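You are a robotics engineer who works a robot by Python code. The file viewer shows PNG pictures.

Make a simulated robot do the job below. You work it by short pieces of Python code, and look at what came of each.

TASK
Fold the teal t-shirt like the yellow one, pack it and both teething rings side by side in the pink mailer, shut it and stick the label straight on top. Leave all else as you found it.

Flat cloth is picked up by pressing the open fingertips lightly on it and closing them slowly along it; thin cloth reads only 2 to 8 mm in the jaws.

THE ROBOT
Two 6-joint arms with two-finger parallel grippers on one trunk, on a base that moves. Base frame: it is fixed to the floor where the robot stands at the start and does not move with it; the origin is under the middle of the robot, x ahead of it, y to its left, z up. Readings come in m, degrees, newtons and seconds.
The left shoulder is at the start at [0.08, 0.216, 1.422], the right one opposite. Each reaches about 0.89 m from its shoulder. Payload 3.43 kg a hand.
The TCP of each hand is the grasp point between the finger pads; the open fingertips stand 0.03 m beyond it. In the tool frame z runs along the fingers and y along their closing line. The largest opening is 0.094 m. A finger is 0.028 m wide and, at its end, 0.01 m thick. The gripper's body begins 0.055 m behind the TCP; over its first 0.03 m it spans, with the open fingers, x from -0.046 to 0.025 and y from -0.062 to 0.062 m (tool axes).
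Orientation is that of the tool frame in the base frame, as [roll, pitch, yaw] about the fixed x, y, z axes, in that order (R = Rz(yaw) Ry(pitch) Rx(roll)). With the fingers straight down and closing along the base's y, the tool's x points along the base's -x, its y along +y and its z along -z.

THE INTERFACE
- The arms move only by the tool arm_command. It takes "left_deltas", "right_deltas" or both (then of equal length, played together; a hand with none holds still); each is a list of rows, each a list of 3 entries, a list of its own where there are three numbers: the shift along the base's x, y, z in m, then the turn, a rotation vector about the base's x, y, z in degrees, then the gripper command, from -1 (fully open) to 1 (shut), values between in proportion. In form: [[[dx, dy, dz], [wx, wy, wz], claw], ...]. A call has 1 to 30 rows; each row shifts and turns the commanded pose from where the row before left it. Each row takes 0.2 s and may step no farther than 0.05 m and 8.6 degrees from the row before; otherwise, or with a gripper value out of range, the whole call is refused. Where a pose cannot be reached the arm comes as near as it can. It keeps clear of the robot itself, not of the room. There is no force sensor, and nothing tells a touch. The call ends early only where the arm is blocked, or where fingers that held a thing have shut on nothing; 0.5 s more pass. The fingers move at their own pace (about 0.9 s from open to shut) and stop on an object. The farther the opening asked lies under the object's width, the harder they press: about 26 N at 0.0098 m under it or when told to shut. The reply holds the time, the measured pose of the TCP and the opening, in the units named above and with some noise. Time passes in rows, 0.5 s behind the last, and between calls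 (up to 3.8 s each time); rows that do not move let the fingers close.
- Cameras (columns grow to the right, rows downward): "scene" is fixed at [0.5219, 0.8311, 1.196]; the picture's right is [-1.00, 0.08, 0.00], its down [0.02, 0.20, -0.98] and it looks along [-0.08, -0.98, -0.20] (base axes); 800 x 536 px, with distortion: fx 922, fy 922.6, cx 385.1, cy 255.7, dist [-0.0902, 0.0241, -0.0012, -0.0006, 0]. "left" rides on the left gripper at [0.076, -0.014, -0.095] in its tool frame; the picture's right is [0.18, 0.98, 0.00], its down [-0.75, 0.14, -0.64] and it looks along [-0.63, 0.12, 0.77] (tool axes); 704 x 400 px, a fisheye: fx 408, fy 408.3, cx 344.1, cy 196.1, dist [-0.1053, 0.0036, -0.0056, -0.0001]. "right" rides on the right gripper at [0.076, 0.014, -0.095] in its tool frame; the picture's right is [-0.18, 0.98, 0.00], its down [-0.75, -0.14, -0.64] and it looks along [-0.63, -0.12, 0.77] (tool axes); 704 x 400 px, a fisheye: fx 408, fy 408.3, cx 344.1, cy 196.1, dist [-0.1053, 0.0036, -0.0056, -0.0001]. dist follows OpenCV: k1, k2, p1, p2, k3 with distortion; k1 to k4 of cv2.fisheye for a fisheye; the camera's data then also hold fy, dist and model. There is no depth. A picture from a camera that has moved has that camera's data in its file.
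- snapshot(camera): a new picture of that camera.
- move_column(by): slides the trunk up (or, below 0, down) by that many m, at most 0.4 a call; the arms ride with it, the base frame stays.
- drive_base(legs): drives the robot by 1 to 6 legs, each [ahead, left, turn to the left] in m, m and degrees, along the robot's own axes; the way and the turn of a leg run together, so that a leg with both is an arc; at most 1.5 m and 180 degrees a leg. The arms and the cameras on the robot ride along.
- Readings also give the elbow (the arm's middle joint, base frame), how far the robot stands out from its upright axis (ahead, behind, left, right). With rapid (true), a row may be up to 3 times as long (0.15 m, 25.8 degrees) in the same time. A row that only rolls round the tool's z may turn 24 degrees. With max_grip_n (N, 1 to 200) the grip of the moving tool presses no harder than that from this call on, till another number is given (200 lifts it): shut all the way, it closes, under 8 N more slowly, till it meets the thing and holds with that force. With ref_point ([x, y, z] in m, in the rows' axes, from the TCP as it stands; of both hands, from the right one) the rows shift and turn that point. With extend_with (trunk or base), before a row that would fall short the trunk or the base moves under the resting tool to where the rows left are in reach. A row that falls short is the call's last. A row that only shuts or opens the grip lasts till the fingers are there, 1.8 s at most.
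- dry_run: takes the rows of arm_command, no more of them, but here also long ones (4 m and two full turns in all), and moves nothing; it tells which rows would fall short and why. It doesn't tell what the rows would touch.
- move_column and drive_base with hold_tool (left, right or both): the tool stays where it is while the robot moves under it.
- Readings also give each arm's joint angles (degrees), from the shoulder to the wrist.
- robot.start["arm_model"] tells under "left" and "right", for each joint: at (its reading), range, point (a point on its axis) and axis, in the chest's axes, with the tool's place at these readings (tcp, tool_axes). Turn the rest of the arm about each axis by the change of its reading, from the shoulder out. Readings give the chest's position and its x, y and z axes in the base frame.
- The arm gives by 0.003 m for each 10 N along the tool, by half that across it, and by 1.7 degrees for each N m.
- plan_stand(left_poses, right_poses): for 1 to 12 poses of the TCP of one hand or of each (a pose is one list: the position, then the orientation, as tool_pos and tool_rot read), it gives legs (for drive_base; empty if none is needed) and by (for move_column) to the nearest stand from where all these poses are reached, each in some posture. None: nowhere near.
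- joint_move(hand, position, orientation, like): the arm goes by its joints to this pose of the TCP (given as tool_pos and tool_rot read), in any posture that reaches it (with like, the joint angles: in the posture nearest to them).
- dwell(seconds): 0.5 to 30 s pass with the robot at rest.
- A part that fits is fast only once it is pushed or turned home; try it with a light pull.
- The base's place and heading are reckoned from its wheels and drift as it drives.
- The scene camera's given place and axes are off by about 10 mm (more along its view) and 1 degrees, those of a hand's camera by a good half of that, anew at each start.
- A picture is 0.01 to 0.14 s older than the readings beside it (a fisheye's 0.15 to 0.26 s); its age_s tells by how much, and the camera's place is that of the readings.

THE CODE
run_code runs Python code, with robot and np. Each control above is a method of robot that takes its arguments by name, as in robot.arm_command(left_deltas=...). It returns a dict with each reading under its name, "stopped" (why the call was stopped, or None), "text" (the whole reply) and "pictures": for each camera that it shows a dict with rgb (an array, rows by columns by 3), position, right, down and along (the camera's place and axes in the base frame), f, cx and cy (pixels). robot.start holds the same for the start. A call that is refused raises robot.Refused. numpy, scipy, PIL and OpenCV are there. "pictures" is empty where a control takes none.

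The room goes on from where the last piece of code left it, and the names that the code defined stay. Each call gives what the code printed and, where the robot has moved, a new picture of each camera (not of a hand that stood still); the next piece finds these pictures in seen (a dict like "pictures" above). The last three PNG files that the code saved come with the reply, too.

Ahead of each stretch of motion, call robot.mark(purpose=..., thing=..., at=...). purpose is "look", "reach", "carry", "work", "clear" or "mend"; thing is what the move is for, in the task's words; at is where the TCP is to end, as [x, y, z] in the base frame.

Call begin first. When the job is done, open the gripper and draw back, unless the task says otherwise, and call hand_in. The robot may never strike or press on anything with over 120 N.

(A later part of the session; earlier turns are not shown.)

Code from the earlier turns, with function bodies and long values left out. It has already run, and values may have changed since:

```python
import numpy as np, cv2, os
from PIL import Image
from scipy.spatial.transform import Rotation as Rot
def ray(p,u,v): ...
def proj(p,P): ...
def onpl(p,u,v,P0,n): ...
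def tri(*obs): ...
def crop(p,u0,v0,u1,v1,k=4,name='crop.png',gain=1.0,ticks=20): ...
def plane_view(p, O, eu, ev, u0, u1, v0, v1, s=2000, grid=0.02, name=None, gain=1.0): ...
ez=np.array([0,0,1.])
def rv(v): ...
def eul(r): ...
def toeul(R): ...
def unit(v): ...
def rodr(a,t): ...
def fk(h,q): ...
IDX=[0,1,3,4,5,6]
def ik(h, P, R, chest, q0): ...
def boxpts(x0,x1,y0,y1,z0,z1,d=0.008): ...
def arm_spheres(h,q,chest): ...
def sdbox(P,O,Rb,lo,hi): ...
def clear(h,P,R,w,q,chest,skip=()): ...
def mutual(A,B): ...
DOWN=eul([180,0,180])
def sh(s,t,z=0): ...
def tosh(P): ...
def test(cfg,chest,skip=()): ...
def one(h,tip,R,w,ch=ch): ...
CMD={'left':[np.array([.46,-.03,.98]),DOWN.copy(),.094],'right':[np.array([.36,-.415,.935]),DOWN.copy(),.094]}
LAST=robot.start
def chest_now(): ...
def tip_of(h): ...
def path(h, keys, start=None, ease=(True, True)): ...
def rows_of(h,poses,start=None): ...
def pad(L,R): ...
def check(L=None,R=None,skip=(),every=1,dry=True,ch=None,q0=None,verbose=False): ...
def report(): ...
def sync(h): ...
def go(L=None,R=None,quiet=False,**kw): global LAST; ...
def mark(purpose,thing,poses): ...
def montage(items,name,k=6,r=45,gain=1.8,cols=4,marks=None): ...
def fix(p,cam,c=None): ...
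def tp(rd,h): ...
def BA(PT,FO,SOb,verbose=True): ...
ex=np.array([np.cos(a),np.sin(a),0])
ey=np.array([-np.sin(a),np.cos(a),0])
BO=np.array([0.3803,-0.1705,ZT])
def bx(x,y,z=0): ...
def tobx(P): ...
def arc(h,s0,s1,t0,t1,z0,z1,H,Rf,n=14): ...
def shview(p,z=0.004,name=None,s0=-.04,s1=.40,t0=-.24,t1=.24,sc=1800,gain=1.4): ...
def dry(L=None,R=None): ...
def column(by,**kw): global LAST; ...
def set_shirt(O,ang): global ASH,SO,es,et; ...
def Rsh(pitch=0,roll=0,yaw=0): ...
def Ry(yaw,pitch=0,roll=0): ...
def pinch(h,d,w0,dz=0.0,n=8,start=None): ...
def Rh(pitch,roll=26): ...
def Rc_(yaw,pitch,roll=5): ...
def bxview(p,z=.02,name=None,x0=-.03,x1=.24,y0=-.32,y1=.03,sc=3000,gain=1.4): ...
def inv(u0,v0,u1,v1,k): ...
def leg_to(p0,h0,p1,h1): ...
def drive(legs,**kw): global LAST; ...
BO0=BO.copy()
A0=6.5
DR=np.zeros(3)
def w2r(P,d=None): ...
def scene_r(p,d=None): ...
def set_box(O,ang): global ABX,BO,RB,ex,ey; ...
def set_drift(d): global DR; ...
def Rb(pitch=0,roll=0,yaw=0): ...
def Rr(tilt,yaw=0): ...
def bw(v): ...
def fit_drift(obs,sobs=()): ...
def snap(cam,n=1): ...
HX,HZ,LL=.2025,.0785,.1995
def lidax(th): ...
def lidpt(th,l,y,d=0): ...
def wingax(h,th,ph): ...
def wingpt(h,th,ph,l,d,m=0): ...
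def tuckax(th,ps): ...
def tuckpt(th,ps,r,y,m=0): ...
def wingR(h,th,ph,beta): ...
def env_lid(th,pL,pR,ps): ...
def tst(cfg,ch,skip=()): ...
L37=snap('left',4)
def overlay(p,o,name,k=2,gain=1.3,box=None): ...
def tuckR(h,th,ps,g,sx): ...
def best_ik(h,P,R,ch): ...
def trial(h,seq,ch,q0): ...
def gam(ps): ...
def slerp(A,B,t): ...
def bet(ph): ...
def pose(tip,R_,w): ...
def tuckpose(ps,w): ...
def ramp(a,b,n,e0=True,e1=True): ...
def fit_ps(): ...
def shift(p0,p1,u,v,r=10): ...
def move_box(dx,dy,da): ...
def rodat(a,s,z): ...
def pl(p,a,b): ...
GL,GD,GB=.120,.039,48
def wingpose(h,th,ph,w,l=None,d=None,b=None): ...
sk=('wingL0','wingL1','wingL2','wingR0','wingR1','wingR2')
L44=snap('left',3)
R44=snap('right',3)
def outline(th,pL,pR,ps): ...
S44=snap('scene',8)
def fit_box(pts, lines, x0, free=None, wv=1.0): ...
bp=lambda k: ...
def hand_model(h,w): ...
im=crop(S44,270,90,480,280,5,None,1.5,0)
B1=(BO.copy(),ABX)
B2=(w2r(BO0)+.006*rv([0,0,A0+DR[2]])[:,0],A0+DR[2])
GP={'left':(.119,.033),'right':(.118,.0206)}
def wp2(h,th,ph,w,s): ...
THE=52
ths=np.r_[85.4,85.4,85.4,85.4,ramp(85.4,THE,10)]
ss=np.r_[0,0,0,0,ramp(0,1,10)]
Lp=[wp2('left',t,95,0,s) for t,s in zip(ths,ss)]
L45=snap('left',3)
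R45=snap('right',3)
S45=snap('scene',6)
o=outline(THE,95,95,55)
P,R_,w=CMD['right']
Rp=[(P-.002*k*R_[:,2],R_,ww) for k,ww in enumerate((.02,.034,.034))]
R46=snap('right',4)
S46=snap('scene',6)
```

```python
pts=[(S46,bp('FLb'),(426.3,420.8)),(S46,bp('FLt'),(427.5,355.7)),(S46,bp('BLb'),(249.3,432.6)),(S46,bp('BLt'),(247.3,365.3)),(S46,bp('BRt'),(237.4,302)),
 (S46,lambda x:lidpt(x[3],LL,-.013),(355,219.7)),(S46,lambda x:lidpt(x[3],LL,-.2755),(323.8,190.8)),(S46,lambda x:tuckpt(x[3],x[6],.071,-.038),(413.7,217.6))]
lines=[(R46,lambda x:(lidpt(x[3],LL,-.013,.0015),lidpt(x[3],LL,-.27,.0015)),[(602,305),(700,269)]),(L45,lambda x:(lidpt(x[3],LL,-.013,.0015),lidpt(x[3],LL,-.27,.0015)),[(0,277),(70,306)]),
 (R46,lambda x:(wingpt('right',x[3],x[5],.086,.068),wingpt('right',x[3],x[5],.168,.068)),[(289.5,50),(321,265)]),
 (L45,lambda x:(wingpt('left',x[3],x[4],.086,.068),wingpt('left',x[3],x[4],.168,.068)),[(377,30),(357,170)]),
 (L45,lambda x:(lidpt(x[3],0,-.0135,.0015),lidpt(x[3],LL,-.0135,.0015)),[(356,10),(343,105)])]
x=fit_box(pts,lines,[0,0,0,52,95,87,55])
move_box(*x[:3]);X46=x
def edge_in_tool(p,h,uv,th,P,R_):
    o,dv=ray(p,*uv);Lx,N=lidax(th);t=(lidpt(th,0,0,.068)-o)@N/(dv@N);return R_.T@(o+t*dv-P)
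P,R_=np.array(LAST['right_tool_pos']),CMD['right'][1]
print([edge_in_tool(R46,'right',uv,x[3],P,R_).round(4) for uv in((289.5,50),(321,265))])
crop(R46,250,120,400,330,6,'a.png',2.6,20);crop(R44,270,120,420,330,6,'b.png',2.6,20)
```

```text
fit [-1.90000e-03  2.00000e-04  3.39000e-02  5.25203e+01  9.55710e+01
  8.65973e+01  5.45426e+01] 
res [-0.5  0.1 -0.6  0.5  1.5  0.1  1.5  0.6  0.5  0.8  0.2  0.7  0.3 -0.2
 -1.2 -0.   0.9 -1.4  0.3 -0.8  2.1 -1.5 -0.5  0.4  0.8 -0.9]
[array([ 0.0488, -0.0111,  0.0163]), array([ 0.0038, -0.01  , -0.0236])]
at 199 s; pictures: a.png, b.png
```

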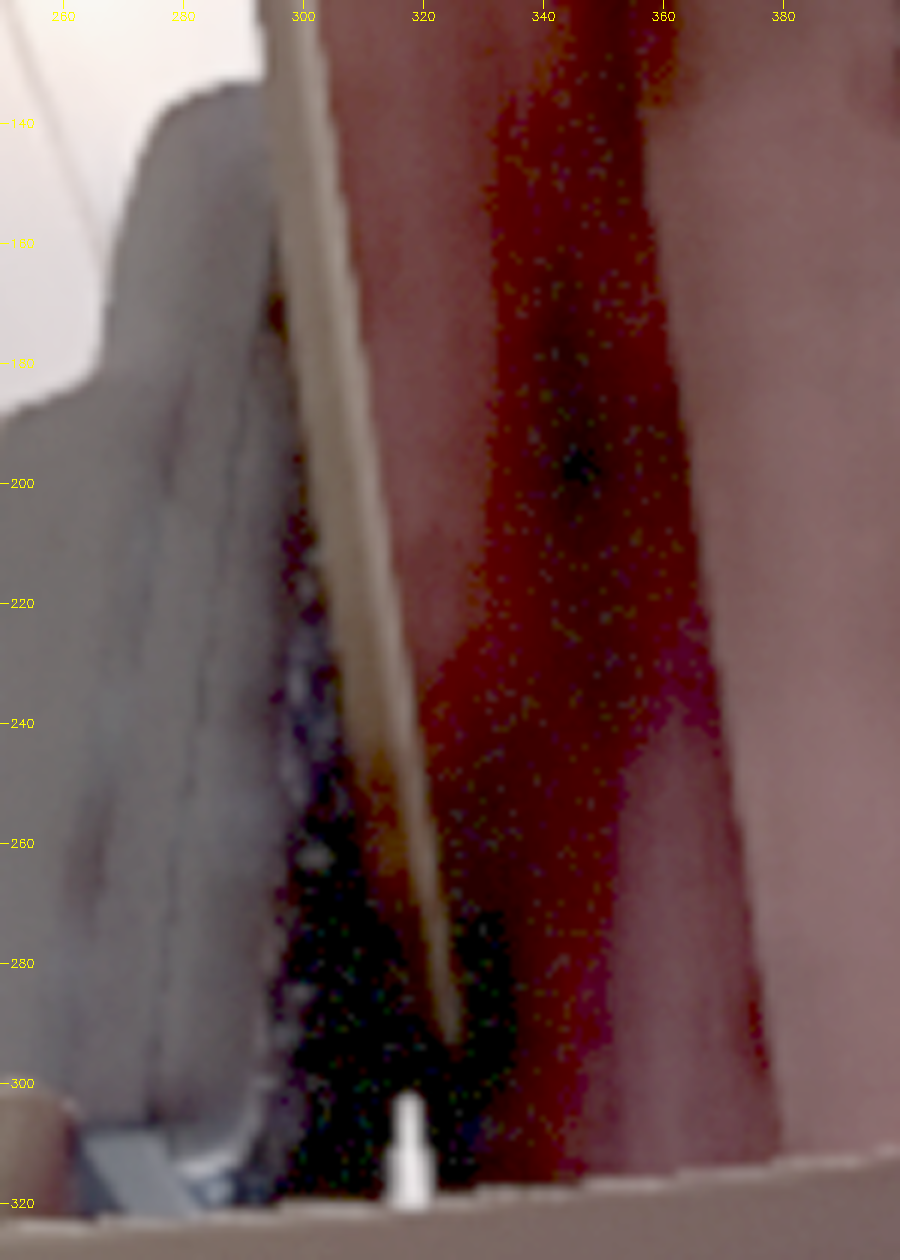

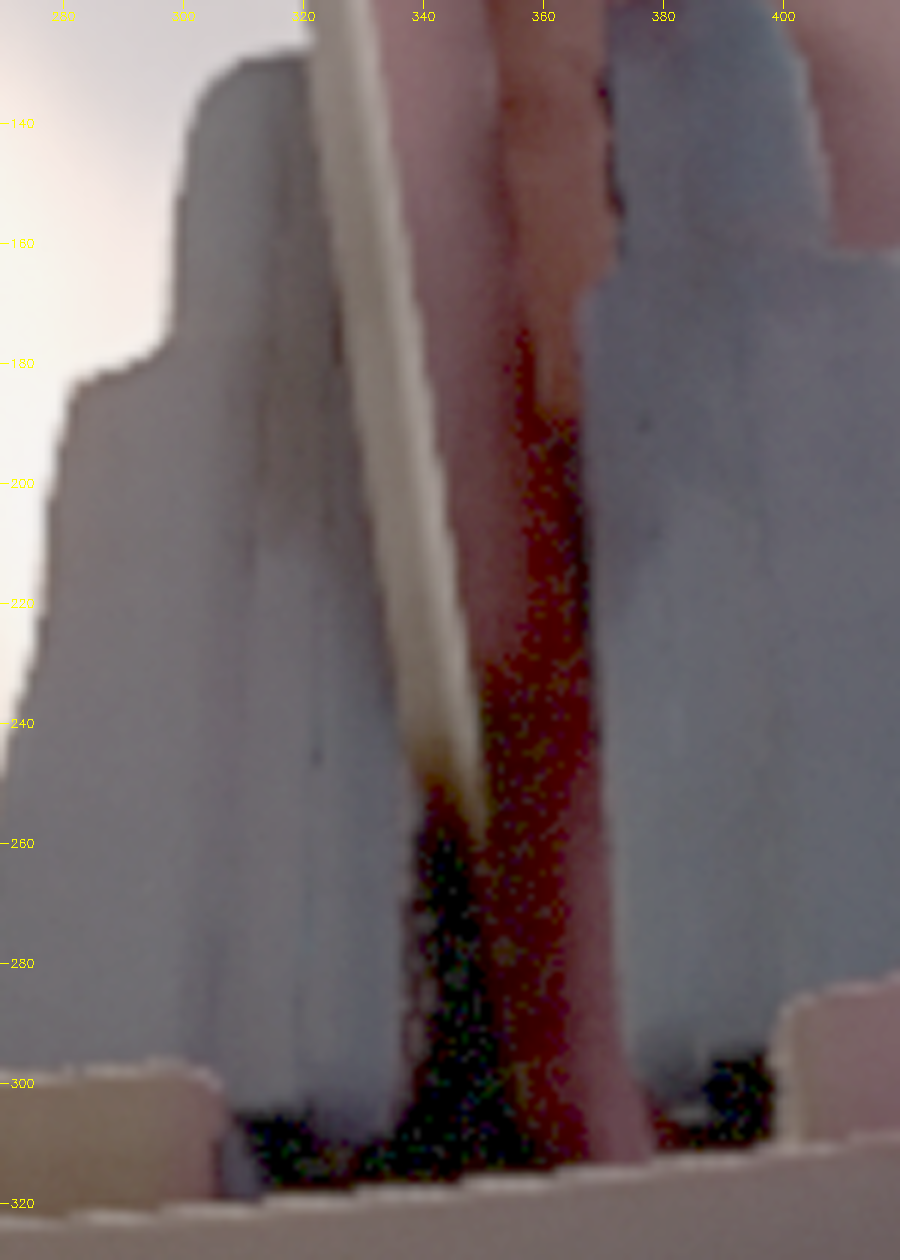

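```python
def Rp_(p,yaw,roll=0): return rv([0,0,ABX])@rv([0,-p,0])@rv([roll,0,0])@rv([0,0,yaw])@DOWN
TO=.003   # finger touches this far from a panel's mid plane
def pinch(th,ps,p,y,r,gap=0,yaw=90):
    # front fingertip's inner edge on the flap at r, rear one on the lid (gap off it), hand pitched by p
    F=tuckpt(th,ps,r,y,-TO);u=np.cos(np.radians(p))*ex+np.sin(np.radians(p))*ez;Lx,N=lidax(th)
    w=((lidpt(th,LL,y,-TO-gap)-F)@N)/(u@N);return F+u*w/2,Rp_(p,yaw),w,LL-(F+u*w-lidpt(th,0,y))@Lx
TH=52.5
for ps in(55,65,75,85,95,105,112):
    t,R_,w,b=pinch(TH,ps,8,-.15,.04);print(ps,tobx(t).round(4),round(w,4),round(b,4))
ch=chest_now()
for yaw in(90,-90):
    print('yaw',yaw)
    seq=[]
    for th,ps,p in((TH,55,8),(TH,112,8),(35,112,25.5),(16,112,44.5)):
        t,R_,w,b=pinch(th,ps,p,-.15,.04,yaw=yaw);seq.append(((th,ps),t,R_,w,(th,88,88,ps)))
    trial('right',seq,ch,[-20,15,0,95,0,-100,-yaw])
env_lid(TH,95,87,55)
```

```text
55 [ 0.0603 -0.15    0.2407] 0.0391 -0.0061
65 [ 0.063  -0.15    0.2341] 0.0436 0.0019
75 [ 0.0662 -0.15    0.2275] 0.0469 0.0099
85 [ 0.0699 -0.15    0.2212] 0.0489 0.0176
95 [ 0.0741 -0.15    0.2154] 0.0495 0.0249
105 [ 0.0785 -0.15    0.2103] 0.0487 0.0315
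112 [ 0.0816 -0.15    0.2071] 0.0473 0.0355
yaw 90
   (52.5, 55) [-28, 24, 103, -4, -119, -64] e0.000 m-4 {'tuck': 0.001, 'tuck2': 0.001, 'lid': 0.006, 'wingR0': 0.111}
   (52.5, 112) [-27, 24, 95, -4, -112, -65] e0.000 m3 {'tuck': 0.001, 'tuck2': 0.001, 'lid': 0.002, 'wingR0': 0.1}
   (35, 112) [-34, 8, 107, -14, -93, -60] e0.000 m22 {'lid': 0.001, 'tuck': 0.002, 'tuck2': 0.002, 'wallF': 0.073}
   (16, 112) [-42, -5, 104, -31, -66, -44] e0.000 m43 {'tuck': 0.001, 'tuck2': 0.001, 'lid': 0.002, 'wallF': 0.008}
yaw -90
   (52.5, 55) [-28, 24, 103, -4, -119, 116] e0.000 m-4 {'tuck': 0.001, 'tuck2': 0.001, 'lid': 0.006, 'wingR0': 0.111}
   (52.5, 112) [-27, 24, 95, -4, -112, 115] e0.000 m3 {'tuck': 0.001, 'tuck2': 0.001, 'lid': 0.002, 'wingL0': 0.105}
   (35, 112) [-34, 8, 107, -14, -93, 120] e0.000 m22 {'lid': 0.001, 'tuck': 0.002, 'tuck2': 0.002, 'wallF': 0.073}
   (16, 112) [-42, -5, 104, -31, -66, 136] e0.000 m36 {'tuck': 0.001, 'tuck2': 0.001, 'lid': 0.002, 'wallF': 0.008}
at 199 s; pictures: none, as the robot has not moved
```

```python
LA,LB=w2r(np.array([.657,.190,.874])),w2r(np.array([.665,.268,.874]))
LC=(LA+LB)/2;LANG=-5.3+DR[2];print(tobx(LC),LANG,ABX)
def Rh(ang,down,s):
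    # fingers along heading ang, tipped down by 'down'; closing line upright; s=+1: camera on the left, -1: on the right
    Rz=rv([0,0,ang])@rv([0,down,0]);z=Rz[:,0];x=s*Rz[:,1];return np.stack([x,np.cross(z,x),z],1)
c0=chest_now()
for cz in(1.43,1.35,1.28,1.22):
    ch=(c0[0],c0[1],cz,c0[3])
    for s in(1,-1):
        for nm,tip,R_ in(('grip',LC+.015*Rh(LANG,0,s)[:,2],Rh(LANG,0,s)),('grip-y20',LC+.015*Rh(LANG,0,s)[:,2],Rh(LANG+20,0,s)),('lay',bx(.06,-.144,.1),Rh(ABX,10,s))):
            o=best_ik('left',tip-.03*R_[:,2],R_,ch);print(cz,s,nm,[(q[IDX].round(0).astype(int).tolist(),round(m)) for q,m in o[:2]])
crop(L44,510,40,660,145,9,'a.png',1.3,10);crop(L37,600,20,700,135,9,'b.png',1.3,10);crop(S46,0,480,150,536,9,'c.png',1.0,10)
```

```text
[0.3202 0.3648 0.074 ] -4.746938953325956 7.086977023903727
1.43 1 grip []
1.43 1 grip-y20 []
1.43 1 lay [([-46, -6, 80, -92, -45, 13], 60), ([-46, -6, 80, 88, 45, -167], 5)]
1.43 -1 grip []
1.43 -1 grip-y20 []
1.43 -1 lay [([-46, -6, 80, 88, 45, 13], 60), ([-46, -6, 80, -92, -45, -167], 5)]
1.35 1 grip []
1.35 1 grip-y20 []
1.35 1 lay [([-46, -9, 98, -78, -46, -8], 49), ([-46, -9, 98, 102, 46, 172], 0)]
1.35 -1 grip []
1.35 -1 grip-y20 []
1.35 -1 lay [([-46, -9, 98, 102, 46, -8], 49), ([-46, -9, 98, -78, -46, 172], 0)]
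1.28 1 grip []
1.28 1 grip-y20 [([29, 42, 24, 137, -31, 128], 22), ([29, 42, 24, -43, 31, -52], 22)]
1.28 1 lay [([-46, -10, 111, -67, -50, -24], 36), ([-46, -10, 111, 113, 50, 156], 16)]
1.28 -1 grip []
1.28 -1 grip-y20 [([29, 42, 24, 137, -31, -52], 22), ([29, 42, 24, -43, 31, 128], 22)]
1.28 -1 lay [([-46, -10, 111, 113, 50, -24], 36), ([-46, -10, 111, -67, -50, 156], 16)]
1.22 1 grip []
1.22 1 grip-y20 [([29, 34, 51, -76, 21, -15], 49), ([29, 34, 51, 104, -21, 165], 7)]
1.22 1 lay [([-46, -8, 120, -59, -55, -36], 27), ([-46, -8, 120, 121, 55, 144], 27)]
1.22 -1 grip []
1.22 -1 grip-y20 [([29, 34, 51, 104, -21, -15], 49), ([29, 34, 51, -76, 21, 165], 7)]
1.22 -1 lay [([-46, -8, 120, -59, -55, 144], 27), ([-46, -8, 120, 121, 55, -36], 27)]
at 199 s; pictures: a.png, b.png, c.png
```

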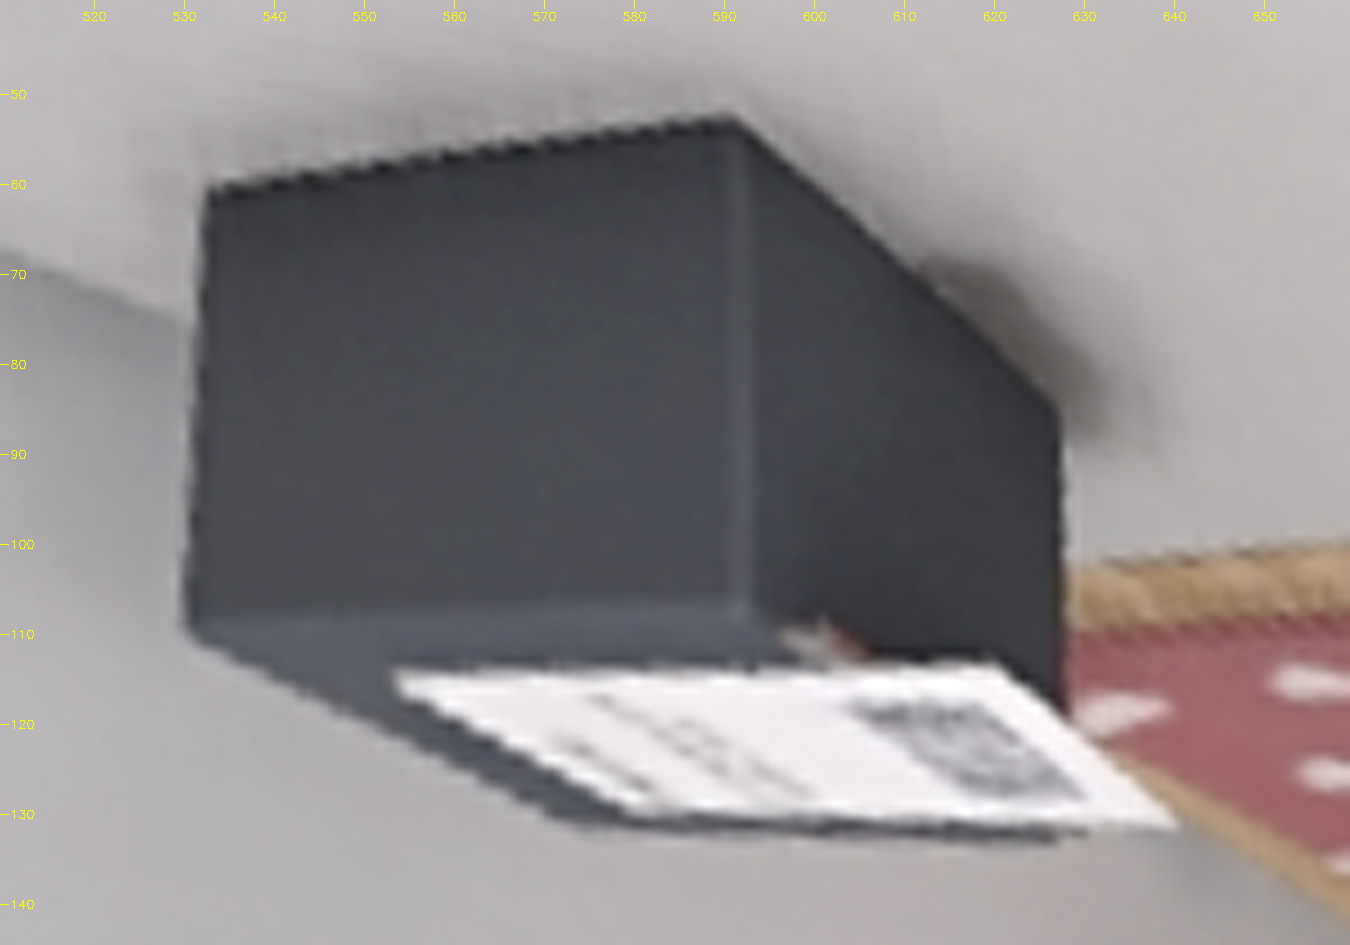

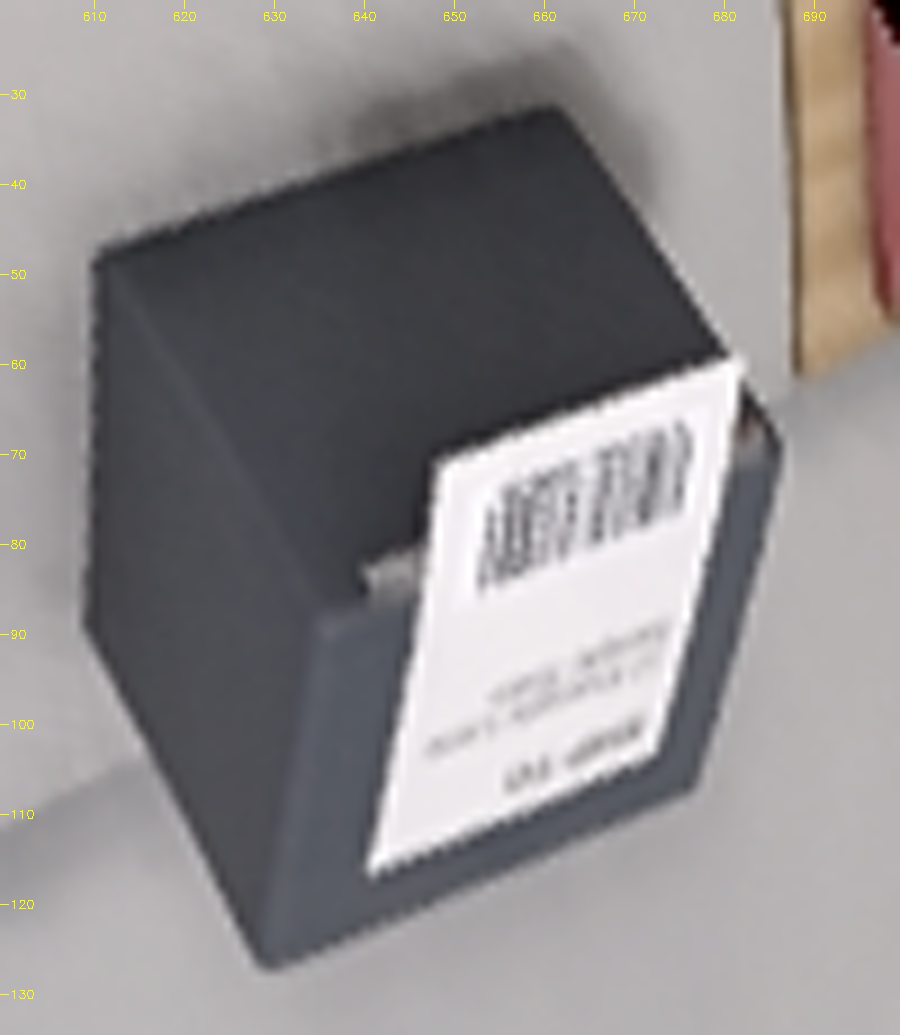

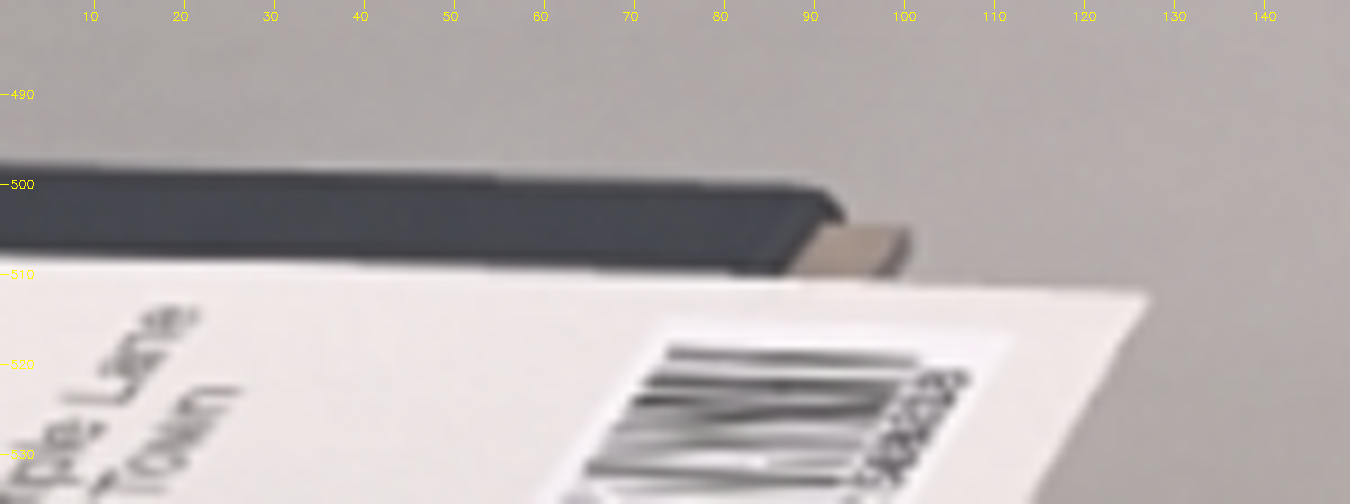

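```python
PY=-.15;PR=.04
tT,RT,wT,_=pinch(TH,58,17,PY,PR,.002);print(tobx(tT),wT)
tT=tuckpt(TH,58,PR,PY,-TO)+(np.cos(np.radians(17))*ex+np.sin(np.radians(17))*ez)*.023;wT=.046
t0=tip_of('right');R0=CMD['right'][1];print(np.degrees(Rot.from_matrix(RT@R0.T).magnitude()))
R1=rv([0,0,9])@R0
Rp=path('right',[(5,t0-.074*R0[:,2]-.004*ey,R1,.045),(10,bx(.035,-.335,.195),slerp(R1,RT,.27),None),(16,bx(.052,-.275,.283),slerp(R1,RT,.66),None),(22,tT+.022*ez-.012*ey,slerp(R1,RT,.97),None),(25,tT,RT,wT)])
env_lid(TH,95,87,55)
check(None,Rp,verbose=True,skip=('wingL0','wingL1','wingL2'))
```

```text
[ 0.06   -0.15    0.2418] 0.039856170047616594
112.98310520482858
right max step 0.025 m 7.4 deg 25 rows
0 right [ -24.  -13.    0.   92. -102.  -27.  108.] 0.0 wingR2 0.007
1 right [ -24.  -15.    0.   95. -103.  -27.  110.] 0.0 wingR2 0.008
2 right [ -25.  -19.    0.   97. -105.  -25.  112.] 0.0 wingR2 0.009
3 right [ -24.  -22.    0.  100. -109.  -22.  115.] 0.0 wingR2 0.011
4 right [ -22.  -23.    0.  101. -114.  -18.  120.] 0.0 wingR2 0.015
5 right [ -16.  -24.    0.  104. -122.  -10.  124.] 0.0 wingR2 0.022
6 right [ -9. -26.   0. 107. -88.   2.  86.] 0.0 wingR2 0.013
7 right [  -0.  -26.    0.  112. -124.   14.  116.] 0.0 wingR2 0.018
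8 right [   6.  -26.    0.  116. -131.   27.  117.] 0.0 wingR2 0.028
9 right [   9.  -24.    0.  120. -137.   37.  118.] 0.0 wingR1 0.036
10 right [  10.  -22.    0.  124. -144.   46.  121.] 0.0 tuck 0.038
11 right [   8.  -19.    0.  128. -150.   56.  123.] 0.0 tuck 0.025
12 right [   5.  -15.    0.  132. -156.   67.  126.] 0.0 tuck 0.016
13 right [   2.  -10.    0.  134. -161.   78.  127.] 0.0 tuck 0.02
14 right [  -2.   -5.    0.  135. -165.   88.  126.] 0.0 tuck 0.024
15 right [  -6.   -0.    0.  134. -169.   95.  125.] 0.0 tuck 0.027
16 right [ -10.    4.    0.  132. -172.  101.  124.] 0.0 tuck2 0.027
17 right [ -15.    8.    0.  129. -177.  106.  122.] 0.0 tuck2 0.027
18 right [ -19.   12.    0.  125. -181.  110.  120.] 0.0 tuck2 0.026
19 right [ -24.   15.    0.  120. -184.  113.  118.] 0.0 tuck 0.024
20 right [ -26.   18.    0.  116. -186.  114.  117.] 0.0 tuck 0.021
21 right [ -28.   19.    0.  113. -188.  115.  116.] 0.0 tuck 0.018
22 right [ -29.   20.    0.  111. -189.  115.  116.] 0.0 tuck 0.011
23 right [ -30.   20.    0.  109. -189.  114.  115.] 0.0 tuck 0.003
24 right [ -30.   19.    0.  109. -189.  113.  116.] 0.0 tuck -0.001
{'left': {'err': (0.0, 24), 'mar': (54, 0), 'clr': (0.011, 'wallF', 0)}, 'right': {'err': (0.0, 24), 'mar': (-25, 22), 'clr': (-0.001, 'tuck', 24)}} mutual (0.074, 24) end q {'left': [-21.0, -12.0, 0.0, 90.0, -105.0, -26.0, 111.0], 'right': [-30.0, 19.0, 0.0, 109.0, -189.0, 113.0, 116.0]}
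DRY: right hand would fall short: row 7, 16, 17, 18, 19, 20, 21, 22, 24 (row 7: the arm can't take that pose from this posture; short by 0.005 m and 1.0 degrees; another posture of the arm reaches the last pose; with extend_with the robot looks for a place from which the rows are in reach)
at 199 s; pictures: scene
```

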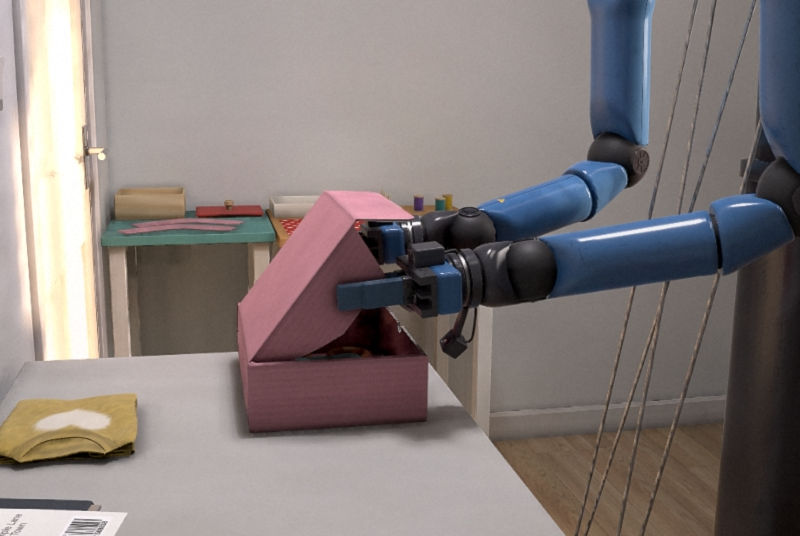

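```python
def uvec(p): return np.cos(np.radians(p))*ex+np.sin(np.radians(p))*ez
P0=24;RT=Rp_(P0,90);wT=.046;tT=tuckpt(TH,57,PR,PY,-TO)+uvec(P0)*wT/2
def tilt(R_,a): return Rot.from_rotvec(np.radians(a)*ey).as_matrix()@R_
R1=tilt(R0,15);R2=rv([0,0,-4])@tilt(R0,36)@rv([0,0,0])
print([np.degrees(Rot.from_matrix(RT@r.T).magnitude()).round() for r in(R0,R1,R2)])
R2=slerp(R2,RT,.12)
Rp=path('right',[(5,t0-.074*R0[:,2]-.003*ey-.004*ez,R1,.045),(10,bx(.032,-.333,.178),R2,None),(17,bx(.048,-.285,.275),slerp(R2,RT,.58),None),(23,tT+.02*ez-.014*ey,slerp(R2,RT,.96),None),(26,tT,RT,wT)])
check(None,Rp,verbose=True,skip=('wingL0','wingL1','wingL2'))
```

```text
[np.float64(110.0), np.float64(103.0), np.float64(100.0)]
right max step 0.026 m 8.9 deg 26 rows
0 right [-24. -12.   0.  93. -95. -28. 102.] 0.0 wingR2 0.006
1 right [-26. -15.   0.  98. -87. -30.  94.] 0.0 wingR2 0.007
2 right [-29. -18.   0. 102. -77. -33.  85.] 0.0 wingR2 0.009
3 right [-30. -20.   0. 107. -68. -36.  77.] 0.0 wingR2 0.011
4 right [-30. -21.   0. 110. -59. -38.  67.] 0.0 wingR2 0.014
5 right [-26. -21.   0. 114. -47. -39.  54.] 0.0 wingR2 0.02
6 right [-21. -22.   0. 118. -33. -42.  38.] 0.0 wingR2 0.006
7 right [-16. -21.   0. 121. -22. -47.  23.] 0.0 wingR2 0.006
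8 right [-12. -20.   0. 124. -15. -55.  14.] 0.0 wingR2 0.016
9 right [-11. -18.   0. 125. -14. -62.   9.] 0.0 wingR2 0.022
10 right [-12. -16.   0. 127. -14. -68.   5.] 0.0 wingR1 0.022
11 right [-12. -13.   0. 129. -13. -74.  -2.] 0.0 tuck 0.02
12 right [-12. -11.   0. 131. -11. -79. -12.] 0.0 tuck 0.016
13 right [-11.  -7.   0. 133.  -8. -86. -21.] 0.0 tuck 0.01
14 right [-11.  -4.   0. 134.  -6. -92. -30.] 0.0 tuck 0.015
15 right [-12.  -1.   0. 134.  -5. -97. -38.] 0.0 tuck 0.021
16 right [ -13.    2.    0.  133.   -5. -101.  -44.] 0.0 tuck 0.023
17 right [ -15.    4.    0.  132.   -6. -103.  -49.] 0.0 tuck2 0.021
18 right [ -19.    7.    0.  129.   -7. -106.  -53.] 0.0 tuck2 0.02
19 right [ -23.    9.    0.  126.   -9. -108.  -56.] 0.0 tuck2 0.02
20 right [ -26.   12.    0.  122.  -11. -109.  -59.] 0.0 tuck2 0.019
21 right [ -29.   14.    0.  119.  -12. -110.  -62.] 0.0 tuck 0.018
22 right [ -30.   16.    0.  117.  -13. -110.  -63.] 0.0 tuck 0.016
23 right [ -31.   16.    0.  115.  -13. -109.  -64.] 0.0 tuck 0.01
24 right [ -32.   16.    0.  114.  -13. -108.  -64.] 0.0 tuck 0.002
25 right [ -32.   16.    0.  113.  -13. -107.  -64.] 0.0 tuck -0.001
{'left': {'err': (0.0, 25), 'mar': (54, 0), 'clr': (0.011, 'wallF', 0)}, 'right': {'err': (0.0, 25), 'mar': (5, 21), 'clr': (-0.001, 'tuck', 25)}} mutual (0.074, 25) end q {'left': [-21.0, -12.0, 0.0, 90.0, -105.0, -26.0, 111.0], 'right': [-32.0, 16.0, 0.0, 113.0, -13.0, -107.0, -64.0]}
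DRY: every row is in reach
at 199 s; pictures: scene
```

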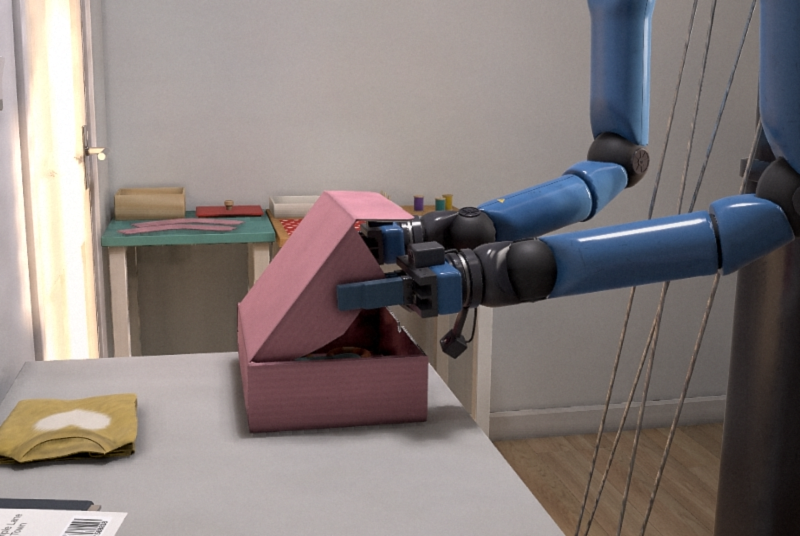

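```python
Rp=path('right',[(5,t0-.080*R0[:,2]-.003*ey-.005*ez,R1,.045),(10,bx(.024,-.335,.176),R2,None),(18,bx(.044,-.296,.277),slerp(R2,RT,.58),None),(24,tT+.02*ez-.014*ey,slerp(R2,RT,.96),None),(27,tT,RT,wT)])
check(None,Rp,skip=('wingL0','wingL1','wingL2','tuck'),dry=False)
check(None,Rp[:-3],skip=('wingL0','wingL1','wingL2'),dry=False)
mark('reach','pink mailer: tuck flap',Rp)
ok=go(None,Rp)
R47=snap('right',3);S47=snap('scene',4)
o=outline(TH,95,87,57);overlay(R47,o,'b.png');overlay(S47,o,'c.png',4,gain=1.6,box=(220,120,550,450))
```

```text
right max step 0.029 m 7.7 deg 27 rows
{'left': {'err': (0.0, 26), 'mar': (54, 0), 'clr': (0.011, 'wallF', 0)}, 'right': {'err': (0.0, 26), 'mar': (5, 22), 'clr': (-0.001, 'tuck2', 26)}} mutual (0.074, 26) end q {'left': [-21.0, -12.0, 0.0, 90.0, -105.0, -26.0, 111.0], 'right': [-32.0, 16.0, 0.0, 113.0, -13.0, -107.0, -64.0]}
right max step 0.029 m 7.7 deg 24 rows
{'left': {'err': (0.0, 23), 'mar': (54, 0), 'clr': (0.011, 'wallF', 0)}, 'right': {'err': (0.0, 23), 'mar': (5, 22), 'clr': (0.006, 'wingR2', 0)}} mutual (0.097, 23) end q {'left': [-21.0, -12.0, 0.0, 90.0, -105.0, -26.0, 111.0], 'right': [-30.0, 16.0, 0.0, 117.0, -13.0, -110.0, -63.0]}
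left tip [ 0.4831 -0.1774  0.9518] err mm [-0.8  0.1 -0.2] deg [-0.   0.1  0.1] w 0.0069 q [-21.5, -11.9, 0.0, 90.4, -104.2, -26.0, 110.8]
right tip [ 0.4572 -0.3162  1.0452] err mm [-0.2 -0.2 -0.7] deg [-0.   0.3  0. ] w 0.0447 q [-32.1, 15.6, 0.0, 112.9, -13.0, -107.7, -64.1]
t 204.5 chest [-0.0565, -0.3801, 1.4307] stopped None
at 205 s; pictures: scene, right, b.png, c.png
```

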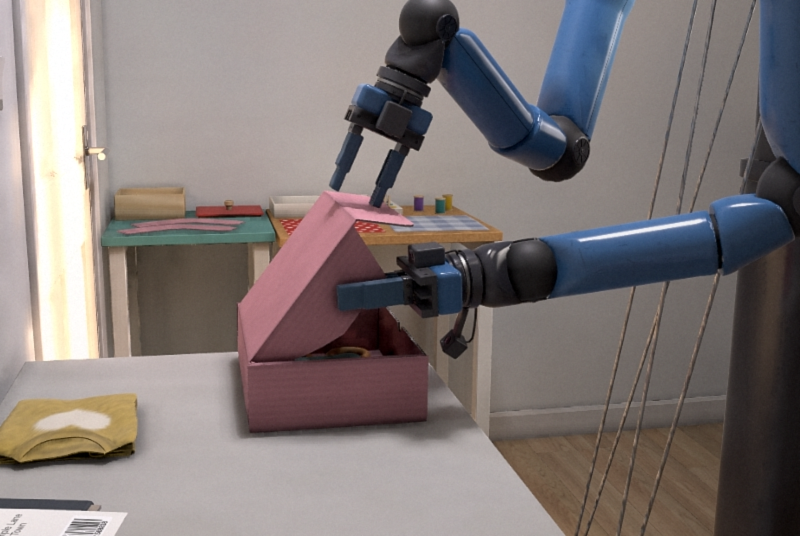

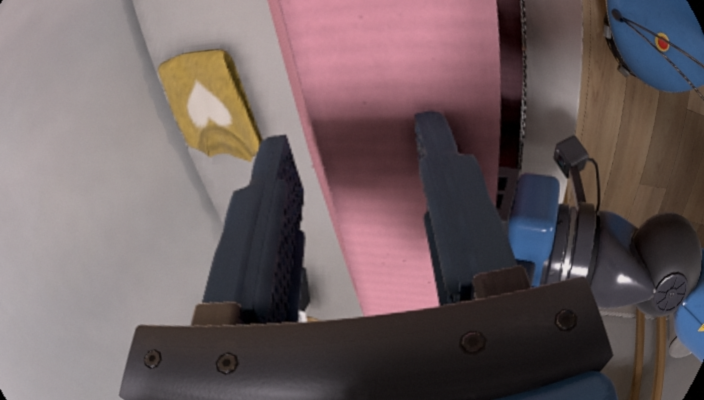

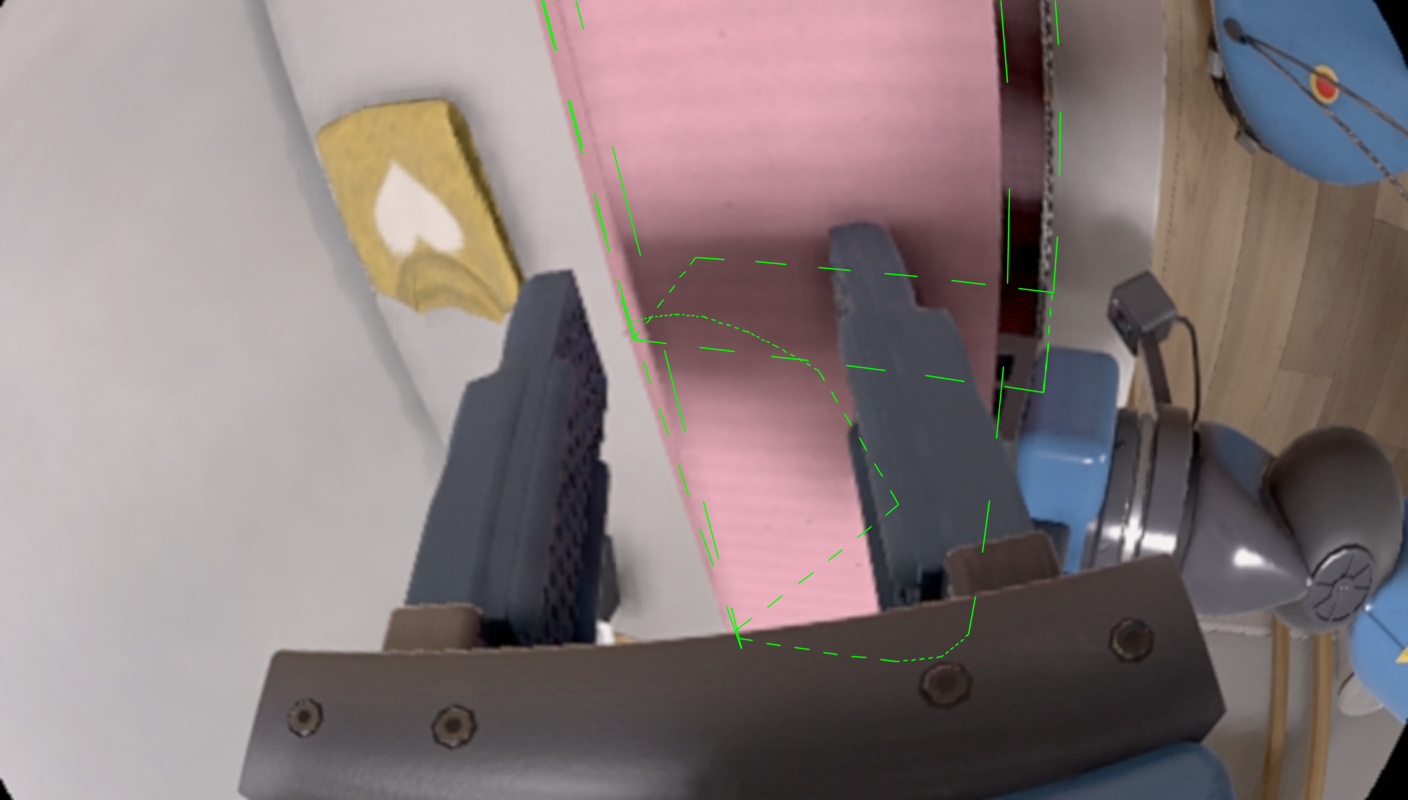

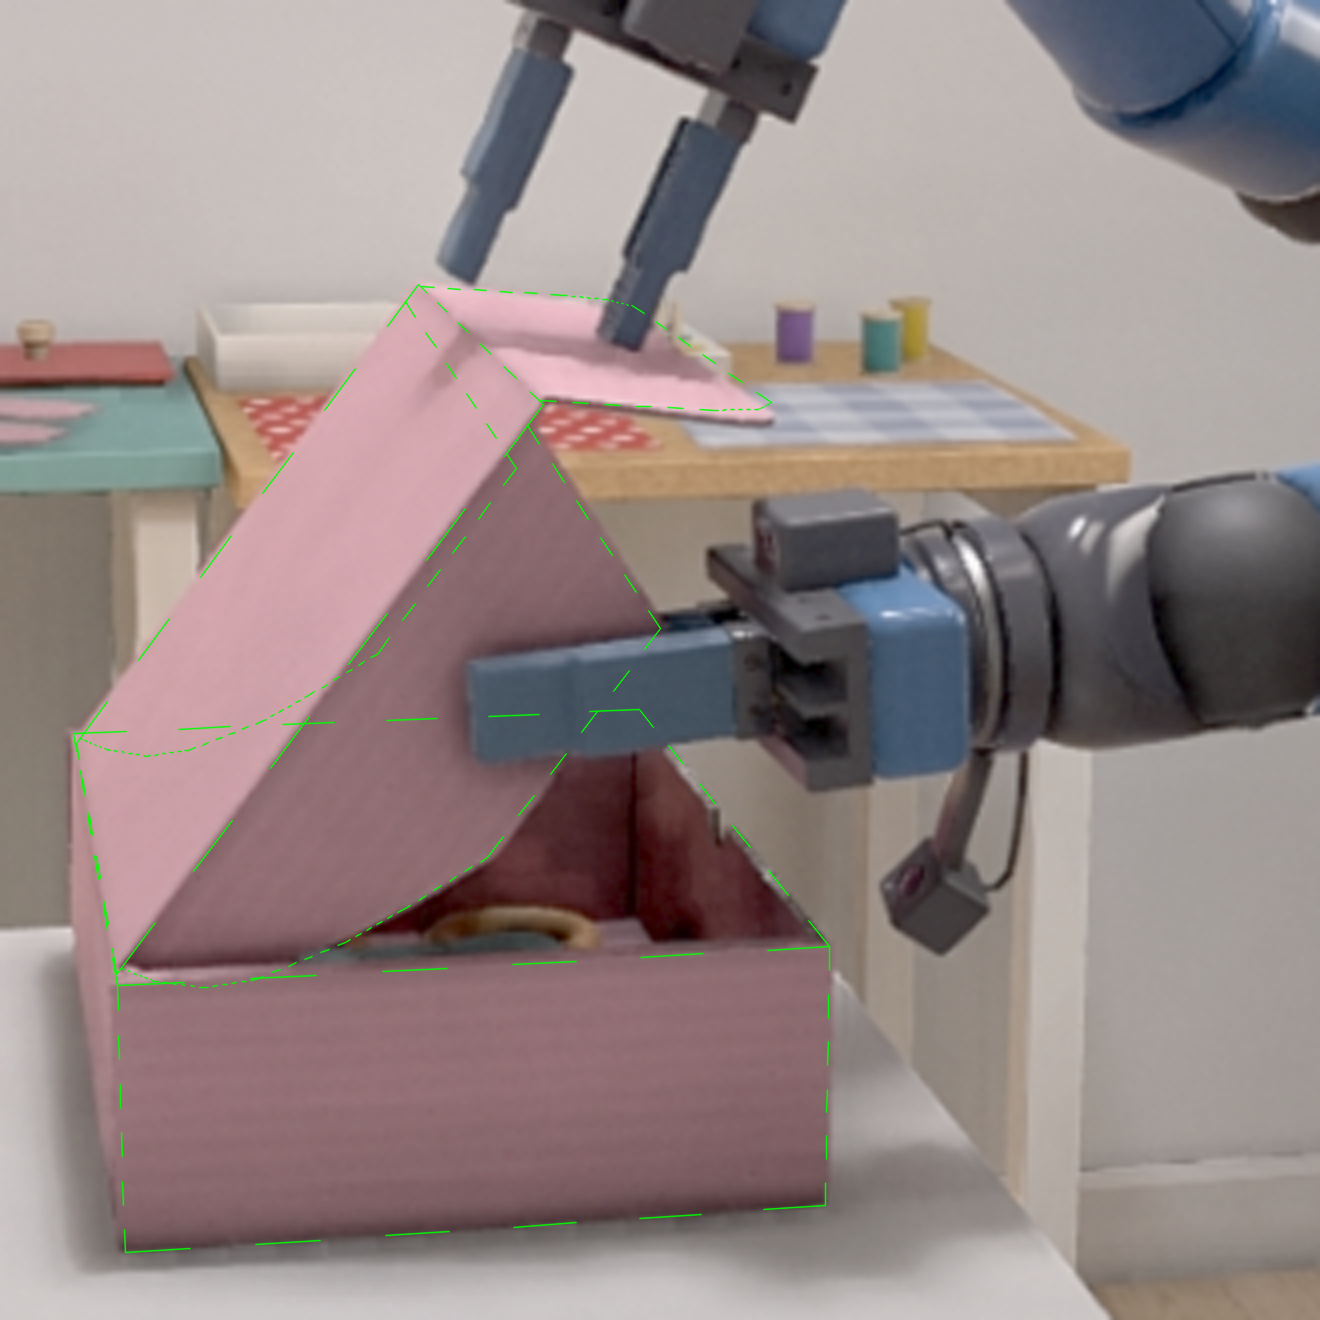

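```python
t0=tip_of('left');R0=CMD['left'][1]
R1=tilt(R0,11);R2=rv([0,0,4])@tilt(R0,28)
Lp=path('left',[(2,t0-.002*R0[:,2],R0,.04),(7,t0-.068*R0[:,2]+.002*ey-.004*ez,R1,.04),(13,bx(.012,.085,.14),R2,None)])
env_lid(TH,87,87,61)
check(Lp,None,verbose=True,skip=('wingR0','wingR1','wingR2'))
```

```text
left max step 0.023 m 3.6 deg 13 rows
0 left [ -21.  -12.    0.   90. -105.  -26.  111.] 0.0 wingL2 -0.001
1 left [ -22.  -12.    0.   91. -105.  -26.  111.] 0.0 wingL2 0.008
2 left [ -22.  -13.    0.   92. -102.  -26.  108.] 0.0 wingL2 0.008
3 left [-24. -15.   0.  95. -95. -27. 101.] 0.0 wingL2 0.008
4 left [-25. -18.   0.  99. -86. -28.  93.] 0.0 wingL2 0.008
5 left [-27. -20.   0. 103. -77. -31.  85.] 0.0 wingL2 0.009
6 left [-28. -22.   0. 106. -70. -33.  78.] 0.0 wingL2 0.013
7 left [-27. -23.   0. 109. -63. -33.  71.] 0.0 wingL2 0.022
8 left [-23. -25.   0. 112. -53. -33.  61.] 0.0 wingL2 0.017
9 left [-18. -26.   0. 115. -42. -33.  50.] 0.0 wingL2 0.022
10 left [-12. -26.   0. 117. -31. -33.  37.] 0.0 wingL2 0.039
11 left [ -6. -27.   0. 118. -22. -35.  27.] 0.0 wingL2 0.058
12 left [ -3. -26.   0. 118. -16. -36.  20.] 0.0 tuck2 0.067
{'left': {'err': (0.0, 12), 'mar': (29, 11), 'clr': (-0.001, 'wingL2', 0)}, 'right': {'err': (0.0, 12), 'mar': (8, 0), 'clr': (0.002, 'tuck', 0)}} mutual (0.074, 0) end q {'left': [-3.0, -26.0, 0.0, 118.0, -16.0, -36.0, 20.0], 'right': [-32.0, 16.0, 0.0, 113.0, -13.0, -107.0, -64.0]}
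DRY: every row is in reach
at 205 s; pictures: scene
```

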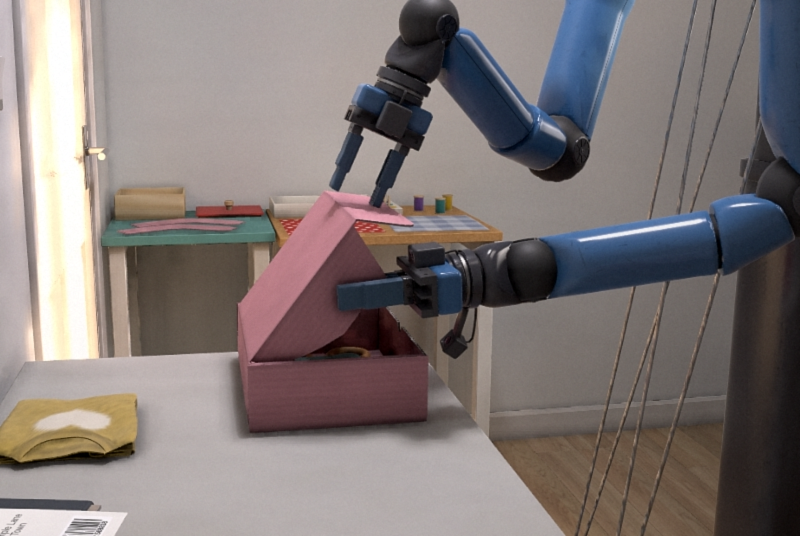

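```python
Lp=path('left',[(2,t0-.002*R0[:,2],R0,.04),(7,t0-.068*R0[:,2]+.002*ey-.004*ez,R1,.04),(13,bx(.0,.095,.15),R2,None)])
check(Lp,None,skip=('wingR0','wingR1','wingR2','wingL2'),every=3)
mark('clear','pink mailer: let go of the left wing',Lp)
ok=go(Lp,None)
R48=snap('right',3);L48=snap('left',3);S48=snap('scene',6)
o=outline(TH,87,87,60);overlay(L48,o,'a.png');overlay(R48,o,'b.png');overlay(S48,o,'c.png',4,gain=1.6,box=(220,120,550,450))
```

```text
left max step 0.026 m 3.6 deg 13 rows
{'left': {'err': (0.0, 12), 'mar': (26, 12), 'clr': (0.0, 'wingL1', 0)}, 'right': {'err': (0.0, 12), 'mar': (8, 0), 'clr': (0.002, 'tuck', 0)}} mutual (0.074, 0) end q {'left': [0.0, -28.0, 0.0, 121.0, -12.0, -36.0, 15.0], 'right': [-32.0, 16.0, 0.0, 113.0, -13.0, -107.0, -64.0]}
DRY: every row is in reach
left tip [ 0.3659 -0.081   0.9502] err mm [ 0.2 -0.4  0.2] deg [ 0.2  0.  -0.3] w 0.0401 q [0.0, -28.4, 0.0, 121.6, -11.8, -36.0, 14.7]
right tip [ 0.4573 -0.3161  1.0444] err mm [-0.1 -0.1 -1.5] deg [0.1 0.3 0. ] w 0.0449 q [-32.0, 15.5, 0.0, 112.8, -12.9, -107.6, -64.0]
t 208.1 chest [-0.0563, -0.38, 1.4307] stopped None
at 208 s; pictures: scene, left, a.png, b.png, c.png
```

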